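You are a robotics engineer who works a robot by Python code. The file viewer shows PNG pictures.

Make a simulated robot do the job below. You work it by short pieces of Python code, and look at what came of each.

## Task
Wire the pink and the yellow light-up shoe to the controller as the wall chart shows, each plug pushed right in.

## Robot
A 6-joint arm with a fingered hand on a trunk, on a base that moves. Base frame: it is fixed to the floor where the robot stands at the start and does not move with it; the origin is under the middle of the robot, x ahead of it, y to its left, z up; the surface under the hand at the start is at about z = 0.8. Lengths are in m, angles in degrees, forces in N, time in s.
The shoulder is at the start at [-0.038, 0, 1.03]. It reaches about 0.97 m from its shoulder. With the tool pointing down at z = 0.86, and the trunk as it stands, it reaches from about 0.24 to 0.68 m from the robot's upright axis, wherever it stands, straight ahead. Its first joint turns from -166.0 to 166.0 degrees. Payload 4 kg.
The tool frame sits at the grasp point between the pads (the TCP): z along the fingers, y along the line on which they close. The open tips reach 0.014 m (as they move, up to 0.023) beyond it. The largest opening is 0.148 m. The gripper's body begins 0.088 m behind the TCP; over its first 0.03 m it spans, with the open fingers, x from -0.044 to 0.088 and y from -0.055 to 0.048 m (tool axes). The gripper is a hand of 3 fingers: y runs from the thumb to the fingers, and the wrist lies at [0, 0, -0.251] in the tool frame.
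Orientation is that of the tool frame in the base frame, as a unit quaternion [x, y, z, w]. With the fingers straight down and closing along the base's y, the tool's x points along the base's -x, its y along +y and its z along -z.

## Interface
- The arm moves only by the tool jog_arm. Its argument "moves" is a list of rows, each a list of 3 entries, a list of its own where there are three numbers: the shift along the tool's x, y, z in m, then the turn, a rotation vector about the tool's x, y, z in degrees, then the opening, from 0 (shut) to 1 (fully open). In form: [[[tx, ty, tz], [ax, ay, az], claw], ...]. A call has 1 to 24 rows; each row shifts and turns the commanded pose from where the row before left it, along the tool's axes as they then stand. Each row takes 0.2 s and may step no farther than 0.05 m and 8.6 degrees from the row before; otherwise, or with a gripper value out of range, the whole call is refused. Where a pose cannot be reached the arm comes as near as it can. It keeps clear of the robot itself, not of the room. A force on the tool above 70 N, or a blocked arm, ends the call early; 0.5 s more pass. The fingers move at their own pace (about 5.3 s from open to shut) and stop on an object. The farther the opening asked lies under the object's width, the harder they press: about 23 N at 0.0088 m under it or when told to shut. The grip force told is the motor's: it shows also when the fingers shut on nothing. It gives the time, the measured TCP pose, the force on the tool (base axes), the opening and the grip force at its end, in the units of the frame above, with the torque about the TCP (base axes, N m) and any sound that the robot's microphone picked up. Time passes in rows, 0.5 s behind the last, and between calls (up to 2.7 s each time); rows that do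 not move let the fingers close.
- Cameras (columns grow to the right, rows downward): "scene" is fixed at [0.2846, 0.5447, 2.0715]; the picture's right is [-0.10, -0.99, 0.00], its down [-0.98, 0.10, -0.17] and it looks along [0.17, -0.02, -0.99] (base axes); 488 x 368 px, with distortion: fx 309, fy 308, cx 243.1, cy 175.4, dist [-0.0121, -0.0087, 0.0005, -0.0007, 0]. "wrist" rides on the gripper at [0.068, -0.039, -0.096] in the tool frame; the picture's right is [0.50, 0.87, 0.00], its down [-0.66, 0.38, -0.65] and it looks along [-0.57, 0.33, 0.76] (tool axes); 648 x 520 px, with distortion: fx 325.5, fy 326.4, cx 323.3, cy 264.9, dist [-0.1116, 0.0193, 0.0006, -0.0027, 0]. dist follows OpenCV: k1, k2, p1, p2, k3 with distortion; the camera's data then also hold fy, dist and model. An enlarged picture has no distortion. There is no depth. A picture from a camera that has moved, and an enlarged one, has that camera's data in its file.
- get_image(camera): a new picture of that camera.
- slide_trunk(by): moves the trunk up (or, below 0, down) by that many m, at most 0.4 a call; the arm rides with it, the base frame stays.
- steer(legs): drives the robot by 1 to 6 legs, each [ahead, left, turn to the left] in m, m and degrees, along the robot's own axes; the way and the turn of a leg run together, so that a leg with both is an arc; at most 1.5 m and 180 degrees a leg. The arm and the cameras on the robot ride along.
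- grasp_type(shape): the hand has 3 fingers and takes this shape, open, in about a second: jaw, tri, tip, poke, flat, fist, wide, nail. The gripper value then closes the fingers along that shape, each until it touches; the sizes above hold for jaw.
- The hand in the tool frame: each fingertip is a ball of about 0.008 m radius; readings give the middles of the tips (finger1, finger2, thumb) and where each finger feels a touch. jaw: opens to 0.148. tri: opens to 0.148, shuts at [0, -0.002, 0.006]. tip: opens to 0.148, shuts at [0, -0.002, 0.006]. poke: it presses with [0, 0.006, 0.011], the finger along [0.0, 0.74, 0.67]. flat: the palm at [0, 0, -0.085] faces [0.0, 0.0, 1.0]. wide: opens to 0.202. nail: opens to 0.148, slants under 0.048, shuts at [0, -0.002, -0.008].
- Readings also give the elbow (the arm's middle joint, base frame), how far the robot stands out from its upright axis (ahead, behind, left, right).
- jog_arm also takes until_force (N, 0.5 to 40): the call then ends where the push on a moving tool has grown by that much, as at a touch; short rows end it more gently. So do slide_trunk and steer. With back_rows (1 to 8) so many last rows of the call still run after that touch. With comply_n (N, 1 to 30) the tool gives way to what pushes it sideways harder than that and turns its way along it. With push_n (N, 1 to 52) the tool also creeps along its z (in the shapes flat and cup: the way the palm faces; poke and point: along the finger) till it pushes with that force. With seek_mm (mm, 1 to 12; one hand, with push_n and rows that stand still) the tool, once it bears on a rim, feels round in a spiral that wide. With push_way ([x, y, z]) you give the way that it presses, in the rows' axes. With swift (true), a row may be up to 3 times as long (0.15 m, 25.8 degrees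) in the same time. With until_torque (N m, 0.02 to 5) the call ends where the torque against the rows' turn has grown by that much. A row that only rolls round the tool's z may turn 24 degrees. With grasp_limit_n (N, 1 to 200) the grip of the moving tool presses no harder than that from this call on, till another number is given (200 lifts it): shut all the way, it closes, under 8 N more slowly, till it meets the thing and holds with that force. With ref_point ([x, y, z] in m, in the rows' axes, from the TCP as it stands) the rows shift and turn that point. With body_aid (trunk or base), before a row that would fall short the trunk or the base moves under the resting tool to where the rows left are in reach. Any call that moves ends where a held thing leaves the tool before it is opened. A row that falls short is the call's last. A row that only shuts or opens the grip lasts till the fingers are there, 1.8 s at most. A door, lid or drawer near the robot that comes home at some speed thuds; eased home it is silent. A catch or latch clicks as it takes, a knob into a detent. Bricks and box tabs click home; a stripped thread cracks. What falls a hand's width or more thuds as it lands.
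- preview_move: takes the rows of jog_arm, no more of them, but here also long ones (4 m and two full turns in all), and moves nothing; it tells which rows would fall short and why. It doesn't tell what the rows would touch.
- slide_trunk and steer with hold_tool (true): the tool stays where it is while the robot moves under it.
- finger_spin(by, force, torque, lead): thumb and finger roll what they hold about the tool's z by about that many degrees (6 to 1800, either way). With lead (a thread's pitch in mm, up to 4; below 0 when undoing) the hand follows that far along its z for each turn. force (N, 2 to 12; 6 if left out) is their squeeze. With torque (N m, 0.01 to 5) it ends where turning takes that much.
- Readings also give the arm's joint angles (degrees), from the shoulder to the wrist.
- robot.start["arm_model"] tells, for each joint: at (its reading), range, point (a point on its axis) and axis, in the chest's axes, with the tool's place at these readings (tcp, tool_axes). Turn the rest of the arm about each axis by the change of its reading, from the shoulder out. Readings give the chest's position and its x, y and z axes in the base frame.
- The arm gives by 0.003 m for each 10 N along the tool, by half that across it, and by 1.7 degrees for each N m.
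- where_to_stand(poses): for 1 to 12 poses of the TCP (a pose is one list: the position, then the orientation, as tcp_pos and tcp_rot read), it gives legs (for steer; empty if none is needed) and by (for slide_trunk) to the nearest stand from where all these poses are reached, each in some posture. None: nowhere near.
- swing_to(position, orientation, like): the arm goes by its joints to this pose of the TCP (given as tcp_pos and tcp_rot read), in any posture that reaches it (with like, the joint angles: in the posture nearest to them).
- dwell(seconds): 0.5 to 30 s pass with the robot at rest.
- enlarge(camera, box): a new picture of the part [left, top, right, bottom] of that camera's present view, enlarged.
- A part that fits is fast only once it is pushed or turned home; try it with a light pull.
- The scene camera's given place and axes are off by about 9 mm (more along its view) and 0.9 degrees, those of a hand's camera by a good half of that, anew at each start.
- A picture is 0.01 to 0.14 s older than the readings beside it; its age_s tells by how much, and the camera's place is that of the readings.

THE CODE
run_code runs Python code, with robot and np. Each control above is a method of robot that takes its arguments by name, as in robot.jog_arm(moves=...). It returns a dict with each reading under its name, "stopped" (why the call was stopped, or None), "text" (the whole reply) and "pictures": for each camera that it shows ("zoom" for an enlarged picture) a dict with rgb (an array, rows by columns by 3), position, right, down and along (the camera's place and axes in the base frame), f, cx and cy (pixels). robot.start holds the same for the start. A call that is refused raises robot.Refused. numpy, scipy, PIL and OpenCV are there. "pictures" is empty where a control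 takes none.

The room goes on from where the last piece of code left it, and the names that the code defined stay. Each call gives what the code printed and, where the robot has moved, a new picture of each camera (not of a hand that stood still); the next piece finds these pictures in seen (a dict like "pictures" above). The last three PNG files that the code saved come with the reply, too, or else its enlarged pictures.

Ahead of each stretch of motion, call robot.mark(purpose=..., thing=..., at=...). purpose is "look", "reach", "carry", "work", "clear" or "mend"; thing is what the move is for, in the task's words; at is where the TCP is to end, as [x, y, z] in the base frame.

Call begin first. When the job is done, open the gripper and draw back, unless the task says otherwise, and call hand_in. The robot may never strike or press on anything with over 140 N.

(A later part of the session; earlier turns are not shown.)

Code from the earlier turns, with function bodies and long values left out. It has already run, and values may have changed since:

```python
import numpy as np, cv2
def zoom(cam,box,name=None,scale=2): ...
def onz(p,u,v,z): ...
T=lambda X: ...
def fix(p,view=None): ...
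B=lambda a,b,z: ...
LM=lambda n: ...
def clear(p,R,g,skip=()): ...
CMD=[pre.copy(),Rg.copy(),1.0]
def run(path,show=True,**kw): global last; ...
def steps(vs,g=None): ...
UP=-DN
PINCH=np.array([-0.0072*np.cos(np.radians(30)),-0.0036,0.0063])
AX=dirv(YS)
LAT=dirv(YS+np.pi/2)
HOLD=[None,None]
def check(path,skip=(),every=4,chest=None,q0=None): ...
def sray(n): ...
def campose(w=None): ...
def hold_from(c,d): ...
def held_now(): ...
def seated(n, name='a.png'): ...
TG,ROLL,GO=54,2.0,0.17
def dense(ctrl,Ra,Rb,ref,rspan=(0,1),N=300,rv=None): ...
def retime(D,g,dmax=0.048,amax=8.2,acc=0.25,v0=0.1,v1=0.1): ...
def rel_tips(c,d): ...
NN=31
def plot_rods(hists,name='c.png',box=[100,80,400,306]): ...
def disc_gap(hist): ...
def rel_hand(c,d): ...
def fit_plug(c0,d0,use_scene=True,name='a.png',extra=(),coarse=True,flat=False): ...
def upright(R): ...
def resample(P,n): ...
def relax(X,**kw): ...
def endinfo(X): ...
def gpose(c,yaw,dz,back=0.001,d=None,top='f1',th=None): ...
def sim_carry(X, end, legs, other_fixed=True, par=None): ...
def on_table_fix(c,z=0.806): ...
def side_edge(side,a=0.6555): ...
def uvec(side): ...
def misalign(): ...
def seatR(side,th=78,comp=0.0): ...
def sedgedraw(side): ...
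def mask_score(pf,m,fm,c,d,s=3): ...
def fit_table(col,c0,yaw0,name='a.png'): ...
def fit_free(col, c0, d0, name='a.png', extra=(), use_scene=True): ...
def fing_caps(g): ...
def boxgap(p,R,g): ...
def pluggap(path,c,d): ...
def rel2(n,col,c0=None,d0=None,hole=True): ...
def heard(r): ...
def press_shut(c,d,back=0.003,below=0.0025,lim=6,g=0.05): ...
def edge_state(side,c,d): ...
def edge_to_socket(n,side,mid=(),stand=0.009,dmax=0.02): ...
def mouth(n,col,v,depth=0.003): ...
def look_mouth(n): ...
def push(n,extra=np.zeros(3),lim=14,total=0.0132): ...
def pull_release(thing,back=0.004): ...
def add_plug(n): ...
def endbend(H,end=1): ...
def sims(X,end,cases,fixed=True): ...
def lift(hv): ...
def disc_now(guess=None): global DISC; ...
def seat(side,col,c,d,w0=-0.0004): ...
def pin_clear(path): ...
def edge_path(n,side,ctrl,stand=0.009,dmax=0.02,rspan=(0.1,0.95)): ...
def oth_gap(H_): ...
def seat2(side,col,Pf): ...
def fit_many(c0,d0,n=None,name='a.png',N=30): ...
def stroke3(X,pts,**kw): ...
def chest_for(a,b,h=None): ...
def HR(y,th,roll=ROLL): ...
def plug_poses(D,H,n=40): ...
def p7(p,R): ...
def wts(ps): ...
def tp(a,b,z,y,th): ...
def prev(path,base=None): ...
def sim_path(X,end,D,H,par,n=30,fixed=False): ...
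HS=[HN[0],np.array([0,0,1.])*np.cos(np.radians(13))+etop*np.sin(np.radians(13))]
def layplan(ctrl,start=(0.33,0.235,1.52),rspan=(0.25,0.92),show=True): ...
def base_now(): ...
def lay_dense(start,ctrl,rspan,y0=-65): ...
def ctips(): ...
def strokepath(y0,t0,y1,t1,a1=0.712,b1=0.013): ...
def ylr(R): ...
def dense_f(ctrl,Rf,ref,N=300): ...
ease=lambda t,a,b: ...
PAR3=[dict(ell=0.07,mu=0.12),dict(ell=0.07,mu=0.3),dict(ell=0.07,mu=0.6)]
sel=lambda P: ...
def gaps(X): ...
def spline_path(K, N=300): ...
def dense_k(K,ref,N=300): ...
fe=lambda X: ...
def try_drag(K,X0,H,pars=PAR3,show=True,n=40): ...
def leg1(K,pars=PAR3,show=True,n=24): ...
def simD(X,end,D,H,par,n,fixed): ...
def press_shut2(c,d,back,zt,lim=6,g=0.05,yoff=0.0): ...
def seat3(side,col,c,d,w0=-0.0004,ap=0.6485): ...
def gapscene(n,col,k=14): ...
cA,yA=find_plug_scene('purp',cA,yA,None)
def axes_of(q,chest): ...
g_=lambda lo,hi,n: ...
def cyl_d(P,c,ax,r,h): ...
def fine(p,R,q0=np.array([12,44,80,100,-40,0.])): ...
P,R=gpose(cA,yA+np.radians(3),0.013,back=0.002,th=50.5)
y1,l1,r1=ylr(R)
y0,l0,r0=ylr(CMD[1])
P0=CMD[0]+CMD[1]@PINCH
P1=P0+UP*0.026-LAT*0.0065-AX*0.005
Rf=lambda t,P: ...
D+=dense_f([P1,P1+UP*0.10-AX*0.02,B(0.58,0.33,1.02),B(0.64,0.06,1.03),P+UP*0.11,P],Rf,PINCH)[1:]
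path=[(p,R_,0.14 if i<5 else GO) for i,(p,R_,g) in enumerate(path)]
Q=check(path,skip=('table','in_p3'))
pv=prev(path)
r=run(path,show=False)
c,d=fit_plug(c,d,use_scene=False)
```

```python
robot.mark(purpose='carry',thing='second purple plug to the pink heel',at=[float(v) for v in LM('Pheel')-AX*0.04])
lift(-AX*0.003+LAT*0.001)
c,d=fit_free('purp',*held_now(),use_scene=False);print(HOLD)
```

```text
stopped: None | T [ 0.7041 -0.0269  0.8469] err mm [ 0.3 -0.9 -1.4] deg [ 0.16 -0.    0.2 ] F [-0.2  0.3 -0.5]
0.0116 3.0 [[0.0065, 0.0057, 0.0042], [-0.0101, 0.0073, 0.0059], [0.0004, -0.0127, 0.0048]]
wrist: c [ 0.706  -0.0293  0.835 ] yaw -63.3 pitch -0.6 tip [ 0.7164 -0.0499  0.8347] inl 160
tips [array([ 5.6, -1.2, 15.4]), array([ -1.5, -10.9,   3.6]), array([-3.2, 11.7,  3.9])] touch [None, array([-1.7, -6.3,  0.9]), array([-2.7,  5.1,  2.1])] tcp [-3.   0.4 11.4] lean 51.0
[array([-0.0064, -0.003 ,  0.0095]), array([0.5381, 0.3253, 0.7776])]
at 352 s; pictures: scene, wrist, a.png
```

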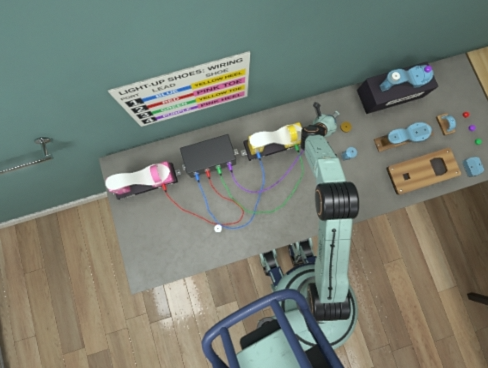

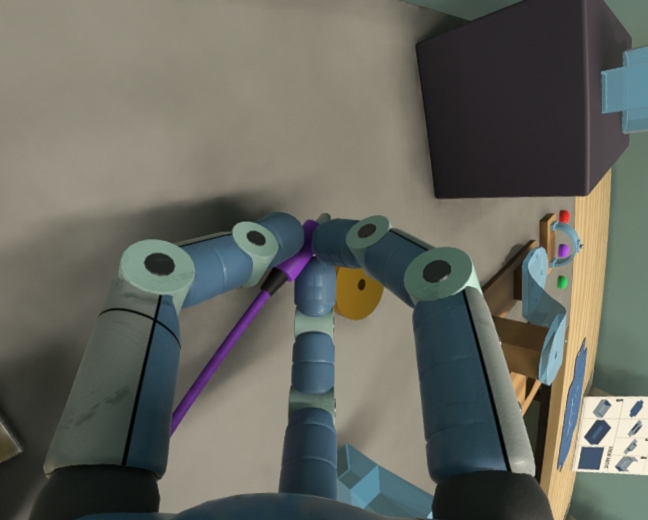

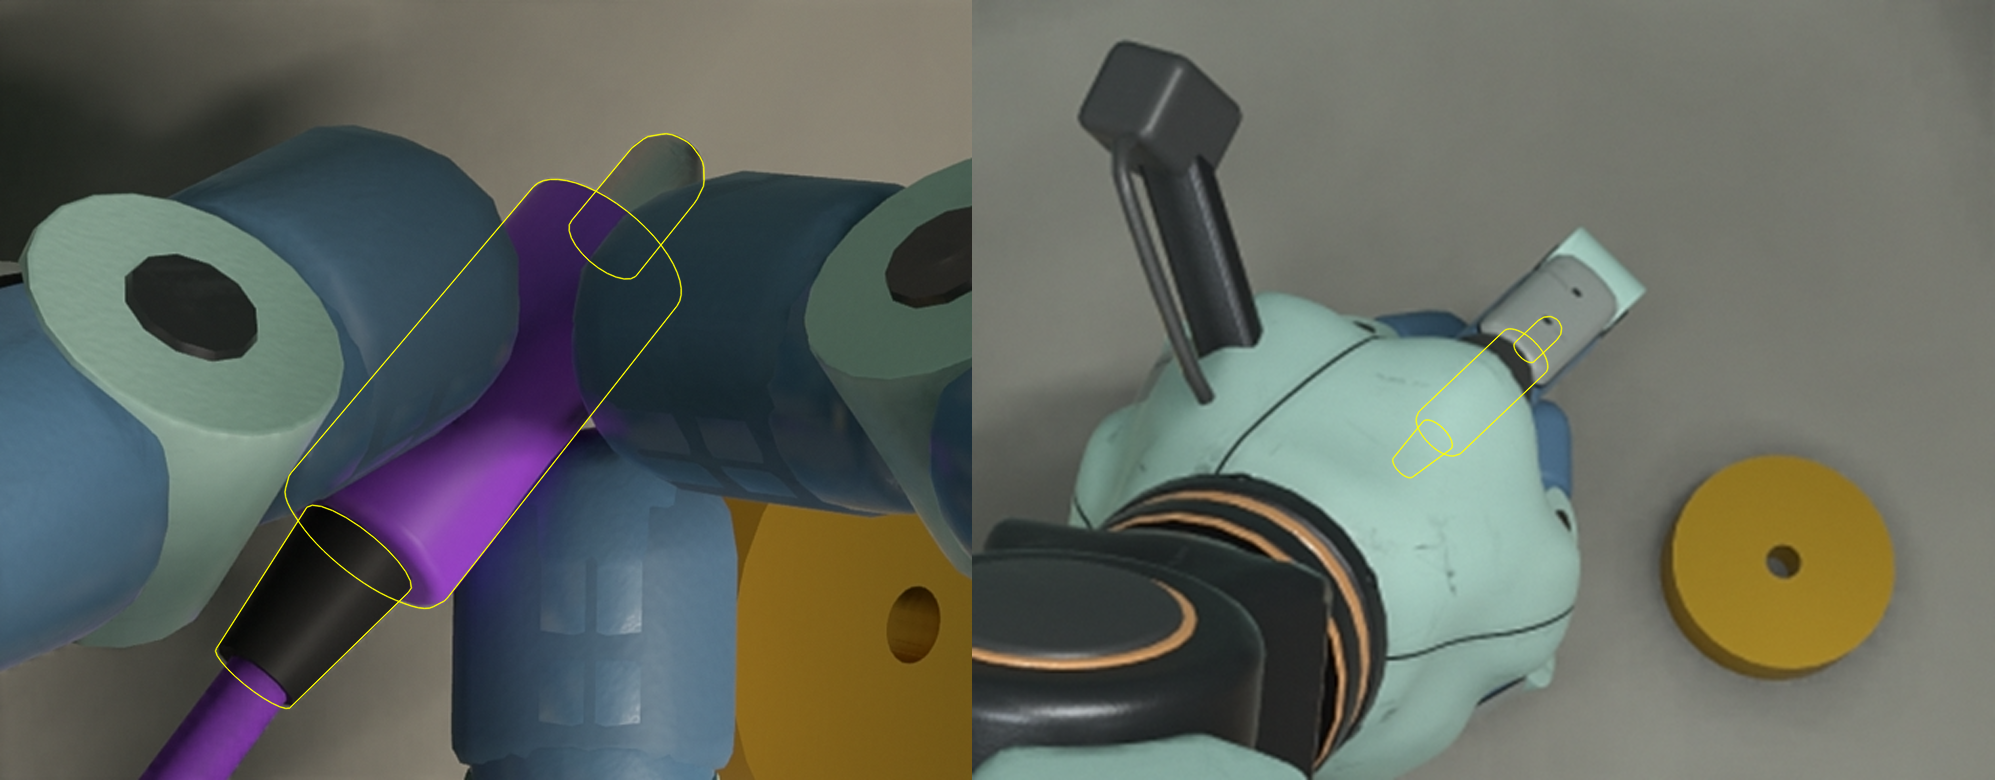

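```python
pz=zoom('scene',[170,90,370,240]);pzf=fix(pz);c0=CMD[0]+CMD[1]@HOLD[0];y0,l0,r0=ylr(CMD[1]);S4=LM('p4')
pts=[T(c+d*0.023),T(c),T(c-d*0.023),[0.655,0.07,0.84]]+[T(onz(pzf,u/2,v/2,z)) for u,v,z in ((630,322,0.855),(580,388,0.845),(520,452,0.83),(445,493,0.822),(385,496,0.822),(332,468,0.835),(305,425,0.85))]+[T(S4-AX*0.036),T(S4-AX*0.013),T(S4+AX*0.01)]
XA=resample(pts,NN)
cR=side_edge(-1,0.650)+uvec(-1)*0.018
Rf=lambda t,P:HR(y0*(1-ease(t,0.0,0.97)),l0+(70-l0)*ease(t,0.1,0.9),r0+(47-r0)*ease(t,0.4,0.96))
DK=dense_f([c0,B(0.62,0.0,0.90),B(0.53,0.12,0.915),B(0.57,0.33,0.91),cR+uvec(-1)*0.008+UP*0.002-AX*0.06,cR],Rf,HOLD[0])
path=retime(DK,0.05,dmax=0.027,amax=5.5,acc=0.22,v0=0.25,v1=0.1);Q=check(path,skip=('table',));print(Q[:,2].round(0));print([clear(*x,skip=('table',))[0] for x in path],pin_clear(path));print(prev(path))
def to_heel(K): 
    return dense_k(K,HS[0])
c2=LM('Pheel')-AX*0.013
KH=[list(T(cR))+[0,76,47],[0.615,0.40,1.0,0,82,35],[0.57,0.50,1.16,0,95,10],[0.56,0.72,1.12,0,92,0],[0.585,0.865,0.93,0,80,0],list(T(c2-AX*0.02))+[0,77,0],list(T(c2))+[0,77,0]]
S3=[]
for par in PAR3:
    H1=simD(XA,0,DK,HOLD,par,16,True);H2=simD(H1[-1],0,to_heel(KH),HS,par,20,True);S3.append((H1,H2));print(par['mu'],disc_gap(H1).clip(max=200)[-6:],disc_gap(H2).clip(max=200),'min a %.3f'%H1[-1][:,0].min())
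plot_rods([(S3[1][0][::4],(255,0,255)),(S3[1][1][4::4],(255,255,0)),(S3[0][0][-1:],(0,255,255)),(S3[0][1][-1:],(0,255,255))],box=[90,90,370,300])
```

```text
length 0.669
rows 24 step 0.027 5.5 ikerr 0.0 margin [151.  80.  -2.  72.  44.  64.] min|J5| 30 max dq 8 end [-10.  24. 135.  -5. -66. 108.] clear (0.0137, 'pip2', 'Ytoe') at row 5
[ 92.  94.  97. 101. 107. 113. 119. 124. 129. 133. 137. 141. 144. 146. 148. 149. 149. 149. 148. 146. 143. 140. 137. 136. 135.]
[0.0237, 0.0287, 0.0283, 0.0315, 0.0237, 0.0137, 0.0222, 0.0279, 0.0354, 0.0385, 0.0416, 0.0461, 0.0565, 0.0625, 0.0636, 0.0617, 0.0538, 0.0489, 0.0403, 0.0308, 0.0236, 0.0165, 0.0145, 0.0141] [34, 41, 50, 60, 70, 77, 58, 42, 35, 37, 39, 44, 48, 50, 52, 49, 43, 37, 28, 27, 21, 16, 14, 14]
would fall short: row 14, 15, 16 (row 14: joint 3 at its end (1 is at the shoulder); short by 0.008 m and 2.0 degrees; another posture of the arm reaches the last pose; with body_aid the robot looks for a place from which the rows are in reach)
fingertips at the last pose, as now bent (base frame): [[0.571, 0.5, 0.928], [0.568, 0.502, 0.91], [0.564, 0.518, 0.927]]
0.12 [114 107 101  96  92  90] [90 89 88 87 92 95 60 53 38 39 38 37 41 43 45 60 60 60 60 60 54] min a 0.386
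0.3 [155 149 143 138 134 131] [131 129 126 120 113 113  80  76  51  39  37  42  44  48  54  56  55  50  49  50  51] min a 0.397
0.6 [183 185 186 186 186 182] [182 179 181 187 200 200 185 132  80  48  37  44  50  49  44  60  60  60  60  59  59] min a 0.452
at 352 s; pictures: scene, wrist, c.png
```

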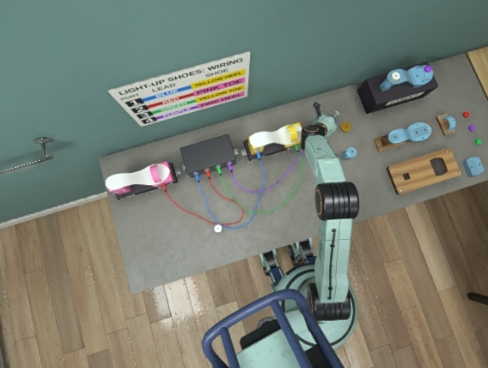

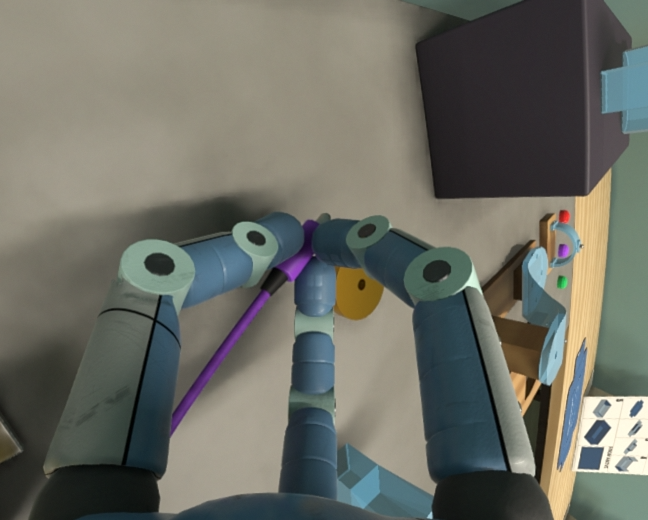

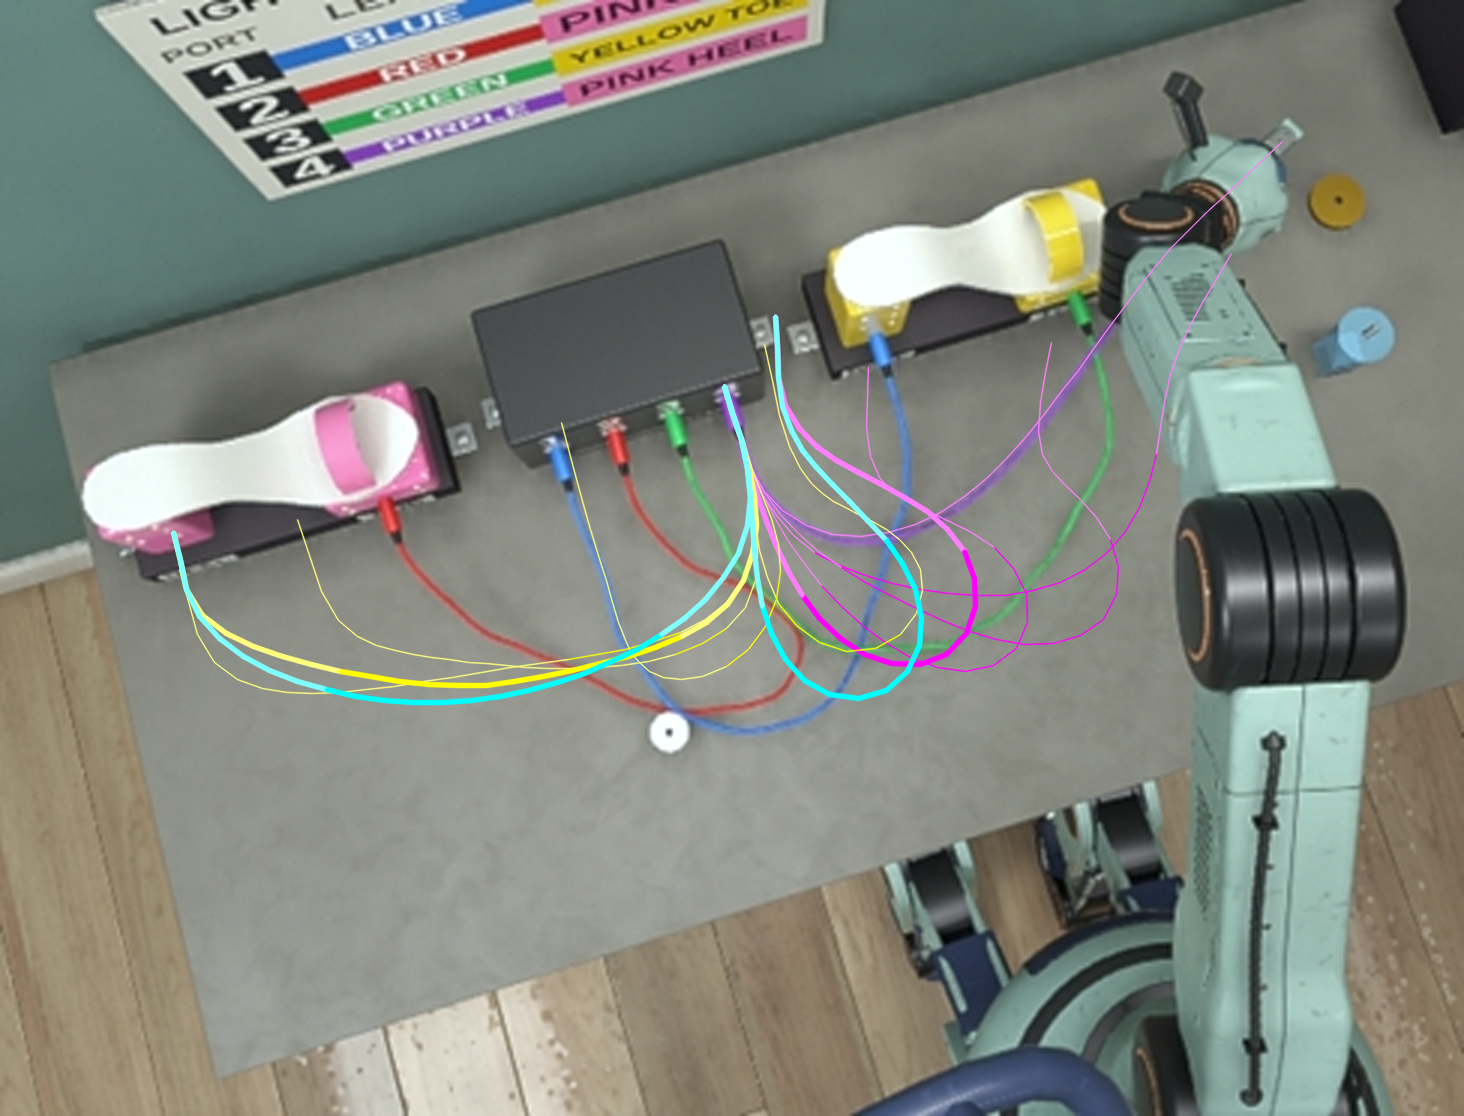

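```python
Rf=lambda t,P:HR(y0*(1-ease(t,0.0,0.85)),l0+(70-l0)*ease(t,0.45,1.0),r0+(47-r0)*ease(t,0.5,0.98))
DK=dense_f([c0,B(0.635,-0.005,0.91),B(0.575,0.12,0.93),B(0.585,0.33,0.92),cR+uvec(-1)*0.006+UP*0.004-AX*0.055,cR],Rf,HOLD[0])
path=retime(DK,0.05,dmax=0.028,amax=6,acc=0.22,v0=0.25,v1=0.12);Q=check(path,skip=('table',));print(Q[:,2].round(0));cl=[clear(*x,skip=('table',))[0] for x in path];print(cl,pin_clear(path));pv=prev(path[:24]);print(pv)
assert pv.startswith('every') and Q[:,2].max()<145 and len(path)<=24 and min(cl)>0.011 and min(pin_clear(path))>11
r=run(path,show=False);print(r['grip_width'],r['finger_force'],r['fingertips'],heard(r))
zoom('scene',[170,90,370,240],'z.png')
if not r['stopped']:
    c,d=fit_free('purp',*held_now(),extra=sedgedraw(-1));edge_state(-1,c,d)
```

```text
rows 23 step 0.028 6.0 ikerr 0.0 margin [151.  80.   3.  72.  48.  64.] min|J5| 25 max dq 13 end [-10.  24. 135.  -5. -66. 108.] clear (0.0141, 'tip1', 'ctrl') at row 22
[ 92.  94.  97. 101. 107. 112. 117. 122. 126. 129. 132. 135. 138. 140. 142. 143. 144. 144. 144. 142. 140. 138. 136. 135.]
[0.0245, 0.0307, 0.0315, 0.0365, 0.0245, 0.021, 0.0184, 0.0229, 0.025, 0.023, 0.0275, 0.0343, 0.0395, 0.0406, 0.041, 0.0383, 0.0363, 0.032, 0.0258, 0.0249, 0.0173, 0.0147, 0.0141] [35, 44, 55, 68, 80, 70, 47, 28, 25, 19, 20, 25, 31, 31, 31, 28, 25, 21, 21, 24, 17, 15, 14]
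every row is in reach
fingertips at the last pose, as now bent (base frame): [[0.571, 0.5, 0.928], [0.568, 0.502, 0.91], [0.563, 0.518, 0.927]]
stopped: None | T [0.6454 0.3955 0.9242] err mm [ 1.9 -0.5 -0.9] deg [0.42 0.08 0.03] F [ 0.5 -0.3  0.1]
0.0106 2.9 [[0.0069, 0.0033, 0.004], [-0.0102, 0.0083, 0.0059], [0.0004, -0.0113, 0.0049]] []
wrist: c [0.6522 0.402  0.9188] yaw -10.8 pitch 15.1 tip [0.674  0.3979 0.9248] inl 141
both : c [0.6522 0.402  0.9188] yaw -10.9 pitch 15.4 tip [0.6739 0.3979 0.9249] inl 144 scene shift [0.0002 0.0004]
tips [array([ 4.3,  1.6, 14.5]), array([ -2.7, -11.4,   4.4]), array([-2.3, 10.9,  3.2])] touch [None, array([-3. , -5.3,  1.5]), array([-2.7,  5.2,  0.2])] tcp [-3.6  1.4 11. ] lean 51.5
pinch a 0.6498 u 18.3 w 0.1 | tilt u 18.6 w -3.3 | tips (u,w) [(np.float64(34.3), np.float64(-0.5)), (np.float64(21.5), np.float64(11.8)), (np.float64(22.3), np.float64(-10.5))]
at 357 s; pictures: scene, wrist, z.png, a.png
```

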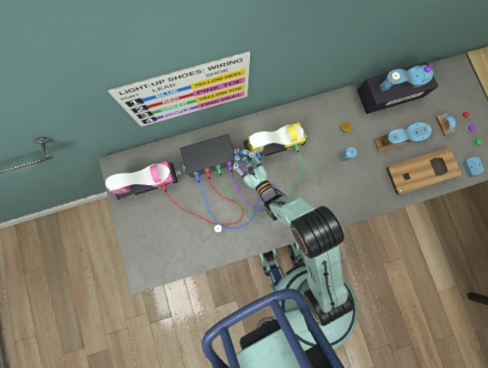

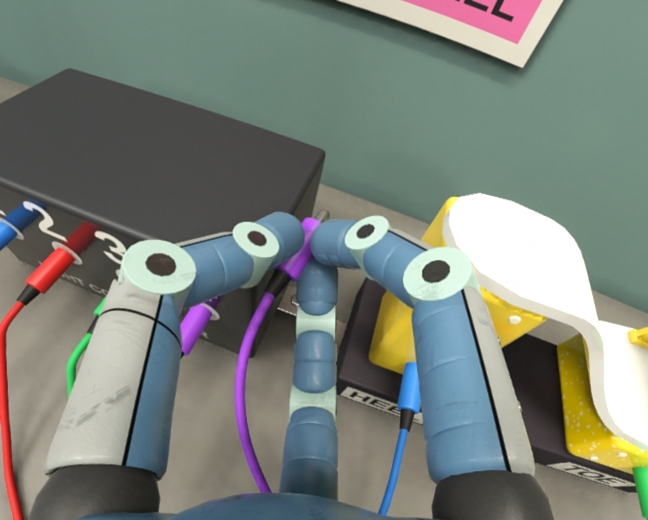

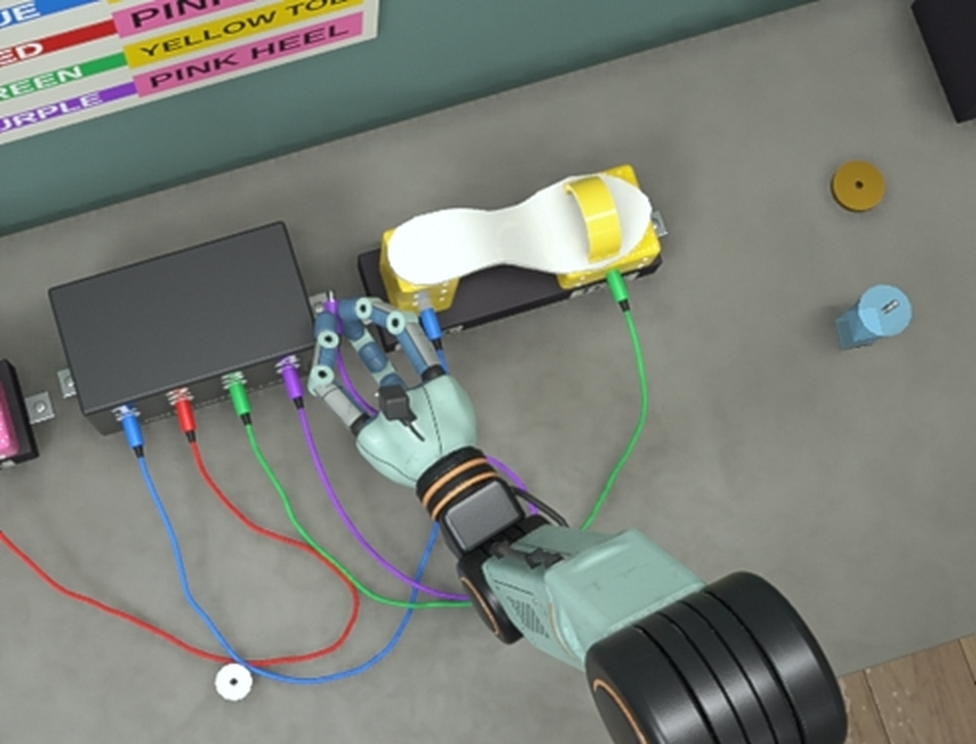

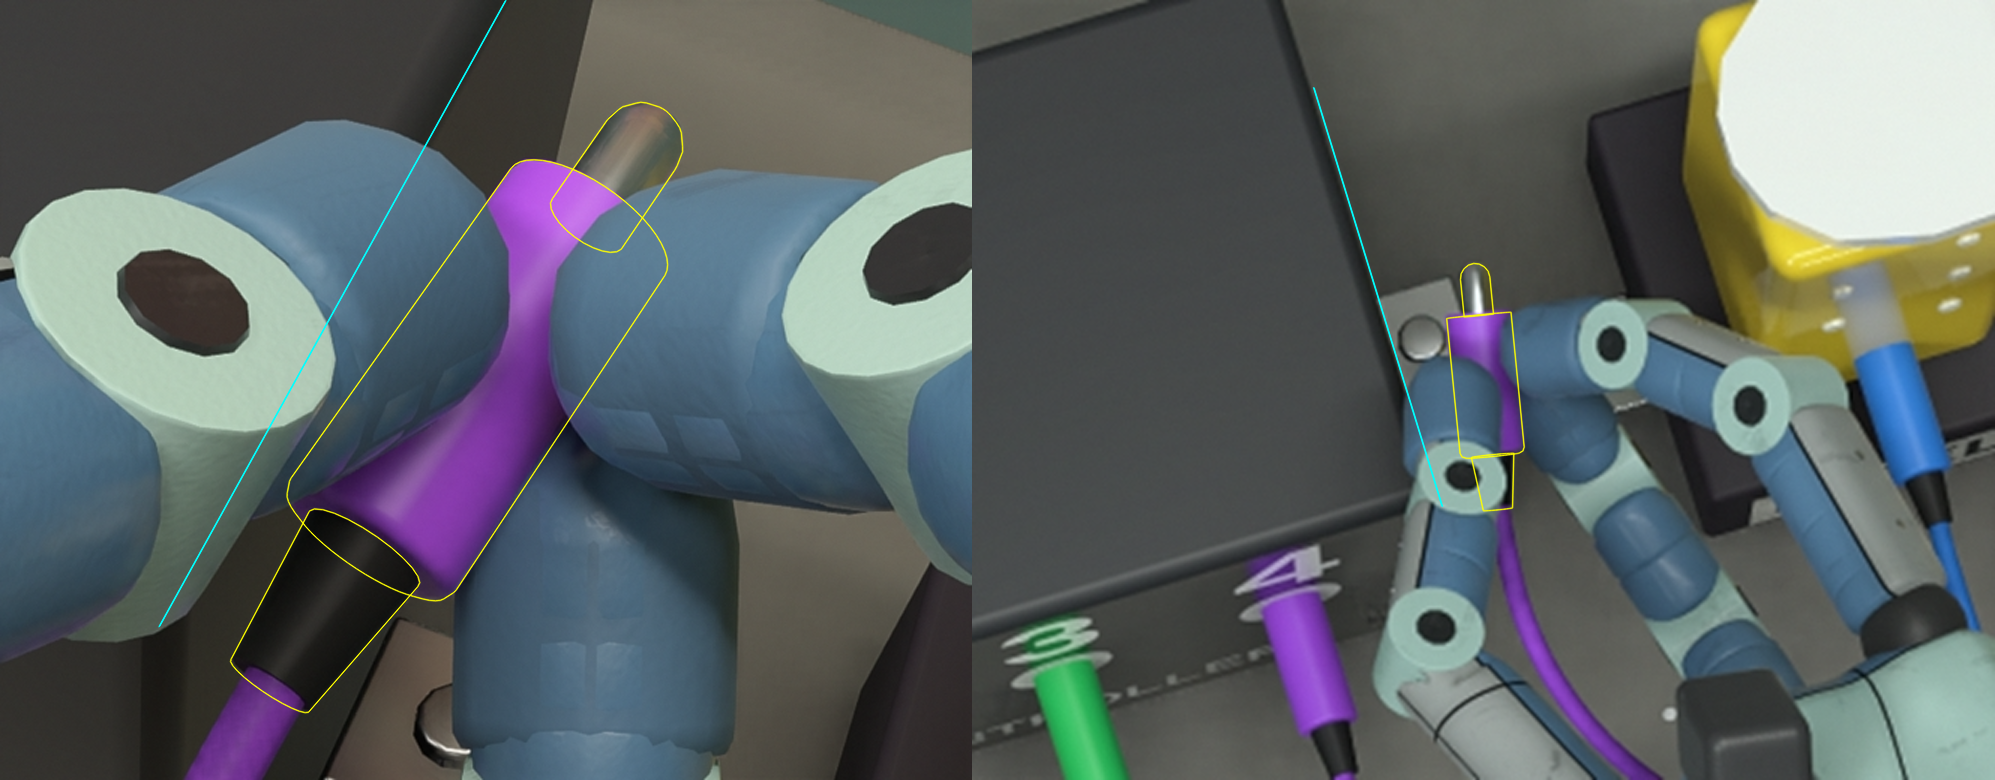

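```python
c,d=seat3(-1,'purp',c,d,w0=0.0,ap=0.649)
```

```text
pinch a 0.6498 u 18.3 w 0.1 | tilt u 18.6 w -3.3 | tips (u,w) [(np.float64(34.3), np.float64(-0.5)), (np.float64(21.5), np.float64(11.8)), (np.float64(22.3), np.float64(-10.5))]
stopped: None | T [0.6438 0.4029 0.9126] err mm [ 1.6 -2.6 -3. ] deg [ 0.07 -0.01 -0.2 ] F [-0.4 -2.5  1.1]
stopped: None | T [0.6421 0.4074 0.9091] err mm [ 0.  -4.6 -0.1] deg [ 0.34  0.16 -0.25] F [-1.3 -7.5  0.5]
0.0083 1.6 [[0.0094, 0.0045, 0.0055], [-0.0071, 0.0122, 0.0061], [0.0005, -0.0113, 0.0056]] [0.6421 0.412  0.9092]
wrist: c [0.6505 0.4087 0.9043] yaw 0.4 pitch 11.2 tip [0.673  0.4089 0.9088] inl 130
both : c [0.6506 0.4087 0.9042] yaw 0.4 pitch 11.3 tip [0.6731 0.4089 0.9088] inl 134 scene shift [0.0001 0.0006]
tips [array([ 1.2,  3.9, 12.1]), array([ -4.3, -11. ,   3. ]), array([-3.1, 13. , -3. ])] touch [array([0.9, 1.5, 4.9]), array([-5.2, -5.9,  1.6]), array([-5. ,  7.3, -5.9])] tcp [-7.8  4.   4.4] lean 66.8
pinch a 0.6469 u 3.6 w 6.0 | tilt u 7.9 w -8.1 | tips (u,w) [(np.float64(16.5), np.float64(2.7)), (np.float64(5.6), np.float64(17.2)), (np.float64(1.7), np.float64(-7.2))]
at 360 s; pictures: scene, wrist, a.png
```

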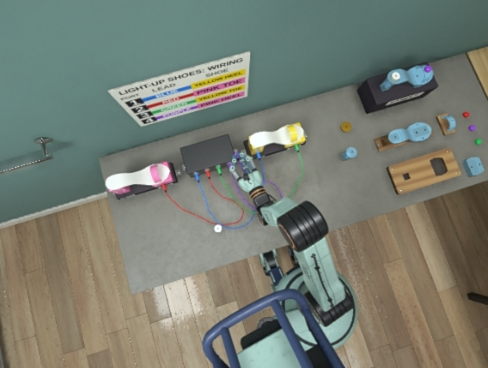

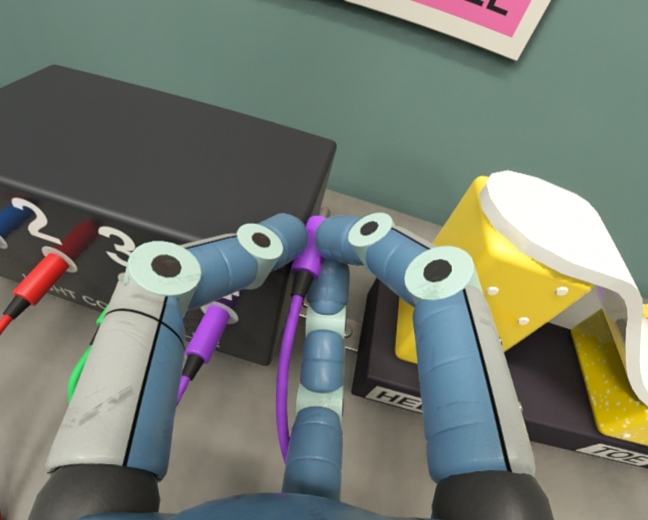

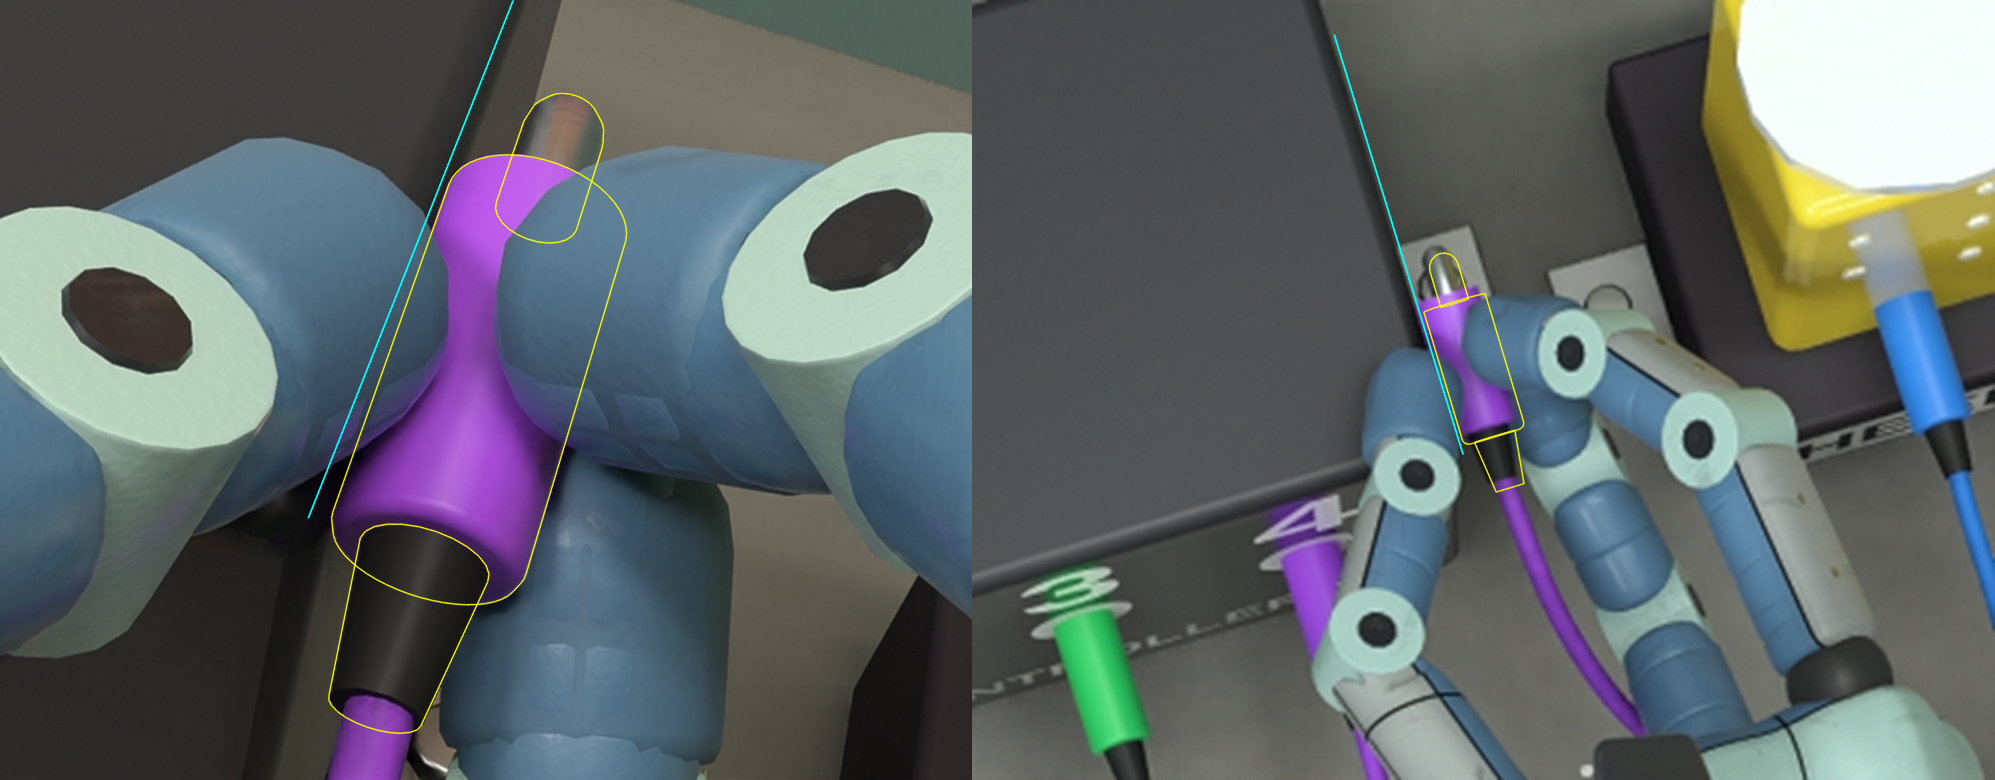

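```python
Pf=CMD[0]-LAT*0.001+UP*0.0038+AX*0.001
robot.mark(purpose='mend',thing='second purple plug, grip settled on the edge',at=[float(v) for v in Pf])
r=run(steps([-LAT*a*1e-3+UP*b*1e-3+AX*e*1e-3 for a,b,e in ((.8,0,0),(1.8,.1,0),(2.2,.4,0),(1.6,1.3,.1),(.8,2.6,.3),(.3,3.0,.3),(0,2.1,.2),(0,.8,.1))]),show=False,grasp_limit_n=4);print(r['grip_width'],r['finger_force'],r['fingertips'],heard(r))
pc,Rc=campose();c,d=fit_free('purp',pc+Rc@np.array([-0.004,-0.001,0.008]),Rc@HOLD[1],extra=sedgedraw(-1));edge_state(-1,c,d)
```

```text
stopped: None | T [0.6434 0.4035 0.919 ] err mm [ 0.3 -1.  -0.5] deg [0.38 0.2  0.09] F [ 0.1 -0.6 -0.6]
0.0076 0.6 [[0.0083, 0.0046, 0.0052], [-0.0095, 0.0096, 0.0076], [-0.001, -0.013, 0.0063]] []
wrist: c [0.6529 0.4084 0.9141] yaw -1.9 pitch 6.4 tip [0.6757 0.4076 0.9166] inl 121
both : c [0.6531 0.4084 0.9139] yaw -2.0 pitch 6.5 tip [0.6759 0.4076 0.9165] inl 118 scene shift [0.0006 0.0006]
tips [array([-0.1,  1. , 15.3]), array([ -3. , -12.4,   2.6]), array([-4.2, 11.5, -1.1])] touch [None, array([-4.4, -6.4,  1.5]), array([-4.1,  6.2,  0.2])] tcp [-8.2  1.1  8.2] lean 69.7
pinch a 0.6495 u 10.8 w -0.9 | tilt u 6.1 w -3.0 | tips (u,w) [(np.float64(26.4), np.float64(-1.2)), (np.float64(12.8), np.float64(11.5)), (np.float64(10.2), np.float64(-12.4))]
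at 362 s; pictures: scene, wrist, a.png
```

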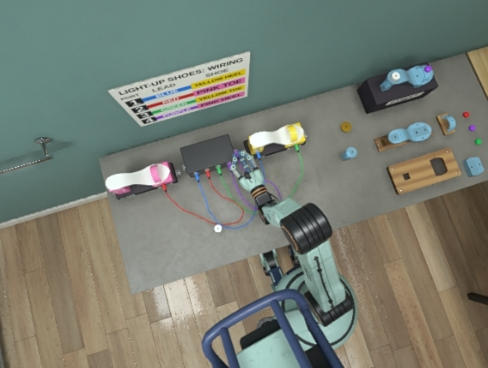

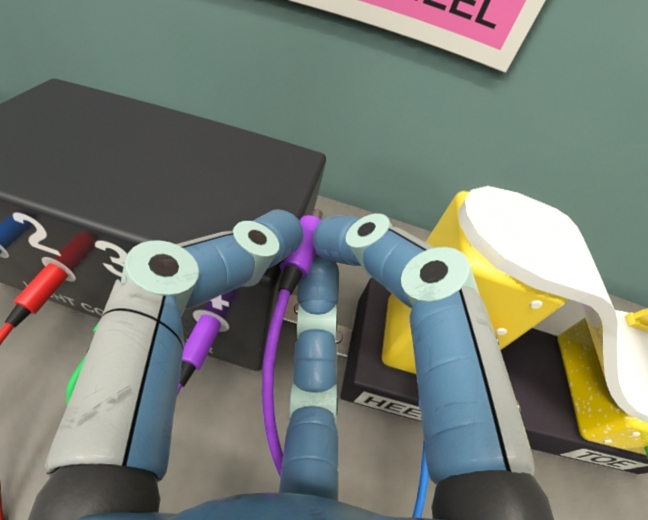

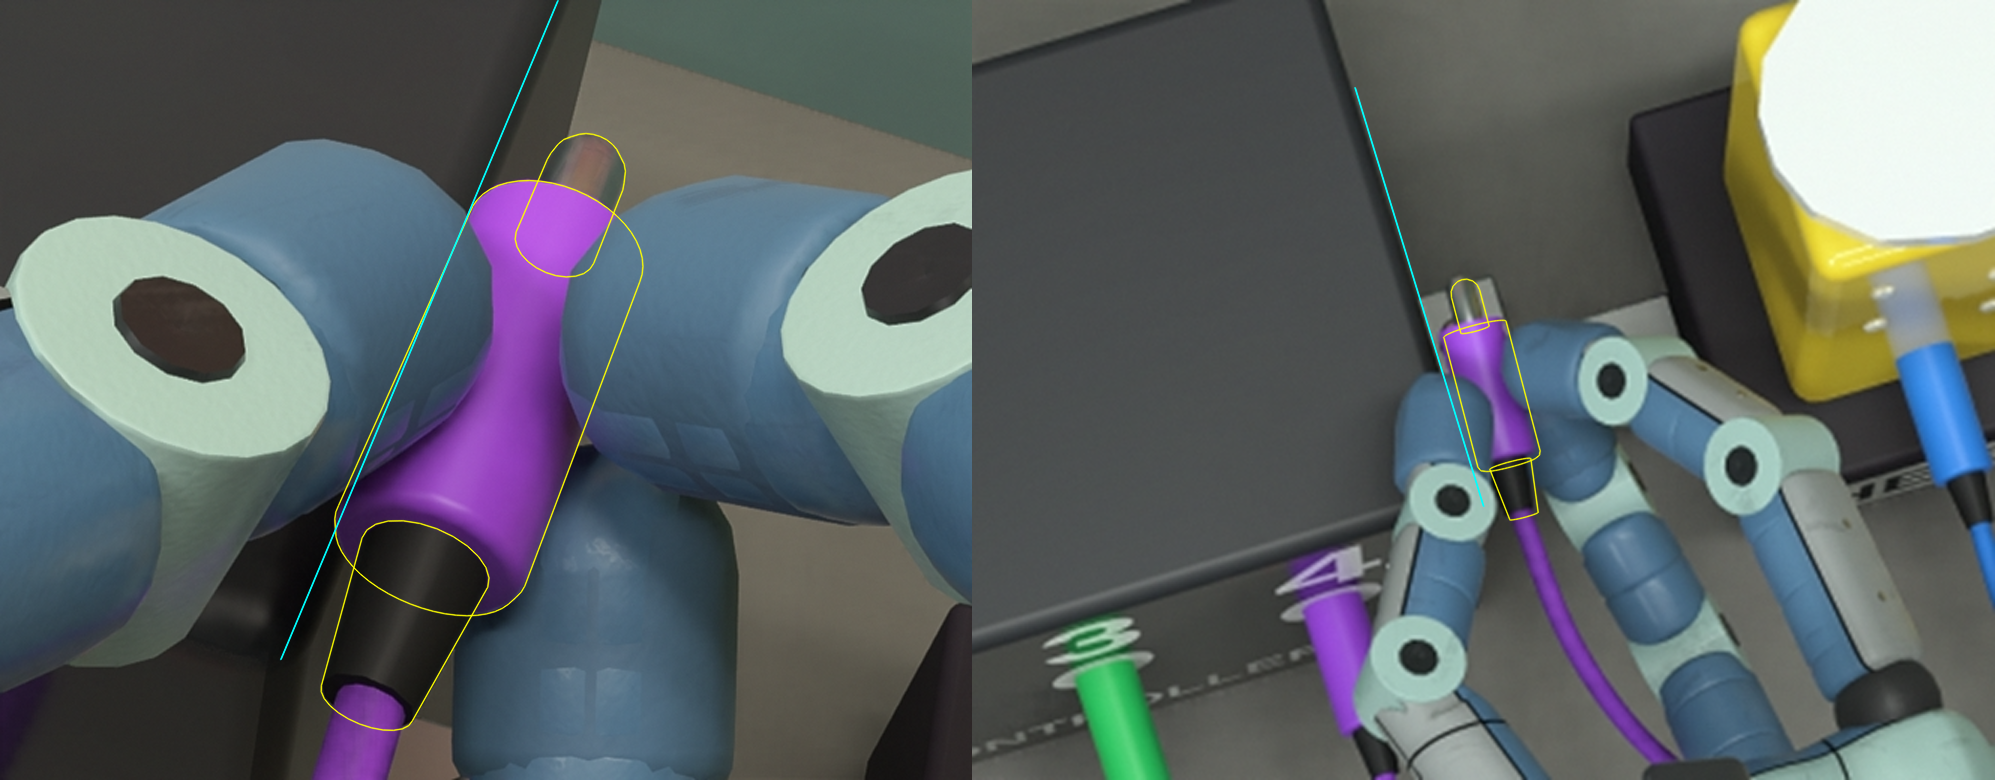

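```python
u=uvec(-1);x=0.0106
r=run(steps([-u*x*w for w in (.07,.16,.22,.22,.17,.11,.05)]),show=False,grasp_limit_n=1.5);print(r['grip_width'],r['finger_force'],r['fingertips'])
c,d=fit_free('purp',side_edge(-1,0.653)+u*0.006,AX,extra=sedgedraw(-1));edge_state(-1,c,d)
```

```text
stopped: None | T [0.643  0.4109 0.9123] err mm [-0.  -1.   0.3] deg [0.38 0.2  0.09] F [-0.2 -2.5  1.6]
0.0084 1.6 [[0.01, 0.0059, 0.0064], [-0.0101, 0.0096, 0.0065], [-0.001, -0.013, 0.0063]]
wrist: c [0.6536 0.4118 0.9106] yaw 2.3 pitch 1.3 tip [0.6766 0.4127 0.9111] inl 136
both : c [0.6537 0.4118 0.9105] yaw 2.3 pitch 1.4 tip [0.6767 0.4127 0.911 ] inl 133 scene shift [0.0005 0.0002]
tips [array([-0.8,  0.3, 12. ]), array([ -4.9, -13. ,  -3. ]), array([-4.9, 11.1, -6.6])] touch [array([-1.8,  1.1,  6.6]), array([-5.1, -6. , -1.8]), array([-4.3,  6.1, -1.9])] tcp [-9.7  0.6  2.2] lean 76.4
pinch a 0.6488 u 6.4 w -0.9 | tilt u -0.5 w -2.5 | tips (u,w) [(np.float64(18.4), np.float64(-0.7)), (np.float64(2.7), np.float64(11.9)), (np.float64(0.5), np.float64(-12.3))]
at 364 s; pictures: scene, wrist, a.png
```

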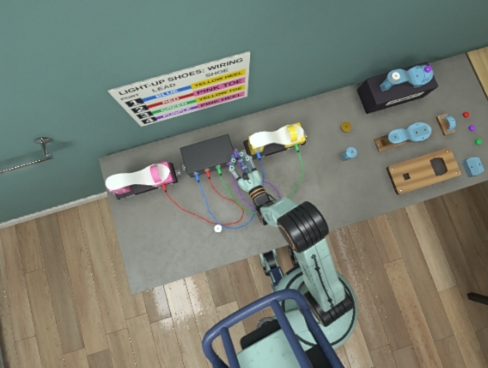

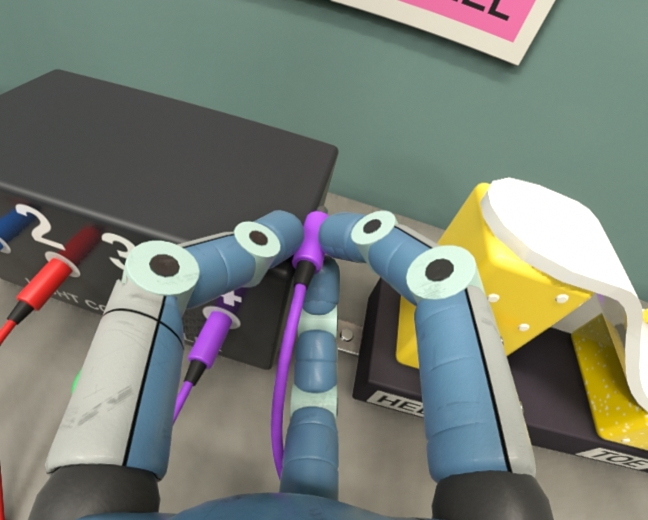

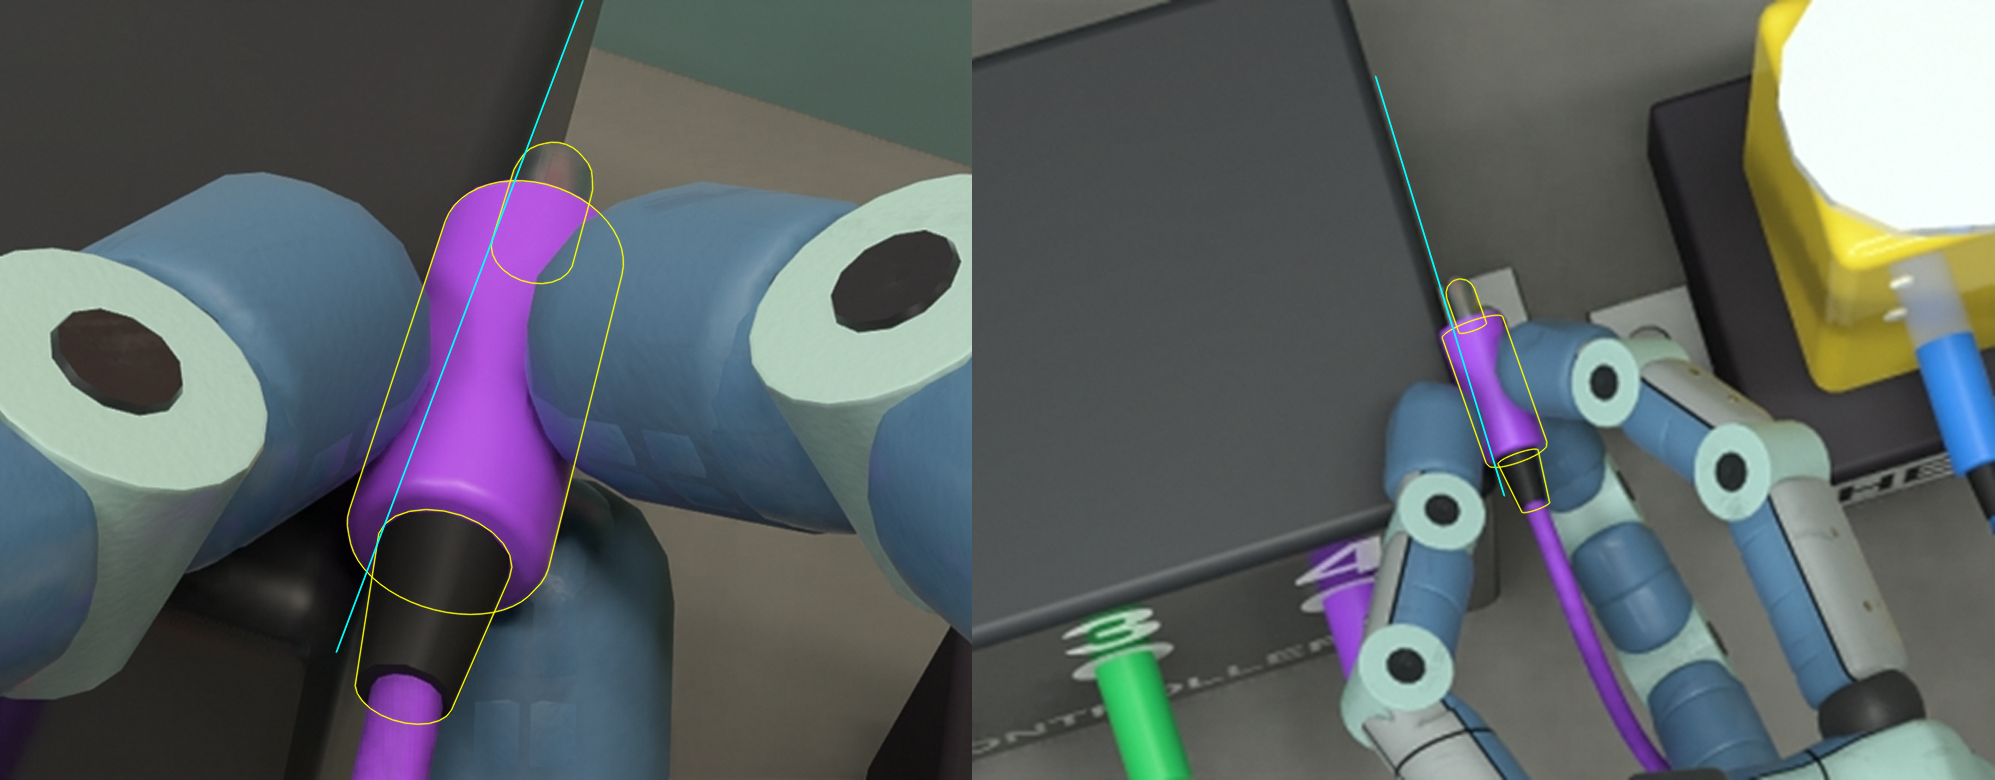

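```python
c0=CMD[0]+CMD[1]@HOLD[0];y0,l0,r0=ylr(CMD[1]);u=uvec(-1);ab=base_now();B3=(0.06,0.585);sh=B(*B3,0)-B(*ab,0)
Rf=lambda t,P:HR(y0*(1-t),l0+(97-l0)*ease(t,0.15,1),r0*(1-ease(t,0.1,0.95)))
cT=B(0.615,0.455,1.125)
DU=dense_f([c0+u*0.0008,c0+u*0.03-AX*0.003,B(0.615,0.40,1.04),cT],Rf,HOLD[0])
path=steps([u*0.0003,u*0.0005],g=0.0)+retime(DU,0.0,dmax=0.028,amax=6.5,acc=0.22,v0=0.1,v1=0.2);Q=check(path[3:]);print(Q[:,2].round(0),pin_clear(path))
Rb=upright(DU[-1][1]);print(ylr(Rb));cE=LM('Pheel')-AX*0.033+UP*0.0005
DS=[(DU[-1][0]+sh*t,DU[-1][1]) for t in np.linspace(0,1,300)]
DD=dense([cT+sh,B(0.565,0.85,1.06),B(0.575,0.882,0.87),cE],DU[-1][1],Rb,HOLD[0],rspan=(0,0.8))
pd_=retime(DD,0.0,dmax=0.03);Q=check(pd_,chest=chest_for(*B3),q0=Q[-1]);print(pin_clear(pd_));print(prev(path));print(prev(pd_,B3))
S4_=[]
for par,(H1,_) in zip(PAR3,S3):
    H2=simD(H1[-1],0,DU+DS+DD,HOLD,par,24,True);S4_.append(H2);print(par['mu'],disc_gap(H2).clip(max=200))
```

```text
rows 13 step 0.025 6.3 ikerr 0.0 margin [129.  88.   8. 131.  38.  67.] min|J5| 69 max dq 8 end [-35.   7. 136.  33. -76.  40.] clear (0.0058, 'tip1', 'ctrl') at row 0
[134. 135. 137. 138. 139. 139. 139. 139. 139. 138. 138. 137. 136. 136.] [0, 0, 2, 11, 25, 45, 59, 75, 93, 111, 131, 152, 174, 189, 190, 190]
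[-2.2293 76.6018 -0.579 ]
rows 15 step 0.028 3.0 ikerr 0.0 margin [119.  74.  11. 114.  37. 130.] min|J5| 69 max dq 4 end [-42.  44. 111.  47. -69.  41.] clear (0.0163, 'tip2', 'Pplinth') at row 14
[197, 190, 178, 160, 136, 111, 86, 63, 45, 38, 32, 24, 16, 8, 6]
every row is in reach
fingertips at the last pose, as now bent (base frame): [[0.52, 0.555, 1.135], [0.524, 0.543, 1.119], [0.52, 0.567, 1.117]]
every row is in reach
fingertips at the last pose, as now bent (base frame): [[0.547, 0.68, 0.867], [0.545, 0.667, 0.851], [0.542, 0.69, 0.849]]
0.12 [ 90  89  89  88  88  92  96 102 109 108  39  36  36  39  47 200 200 200 200 200  60  60  60  60  60]
0.3 [131 130 129 127 123 119 114 110 109 109  46  39  34  36  46  55 200 200 200 200 200 200  60  60  60]
0.6 [182 180 181 180 182 194 198 200 197 165 121  78  52  37  45  60 200 200 200  60  60  60  60  60  60]
at 364 s; pictures: scene, wrist
```

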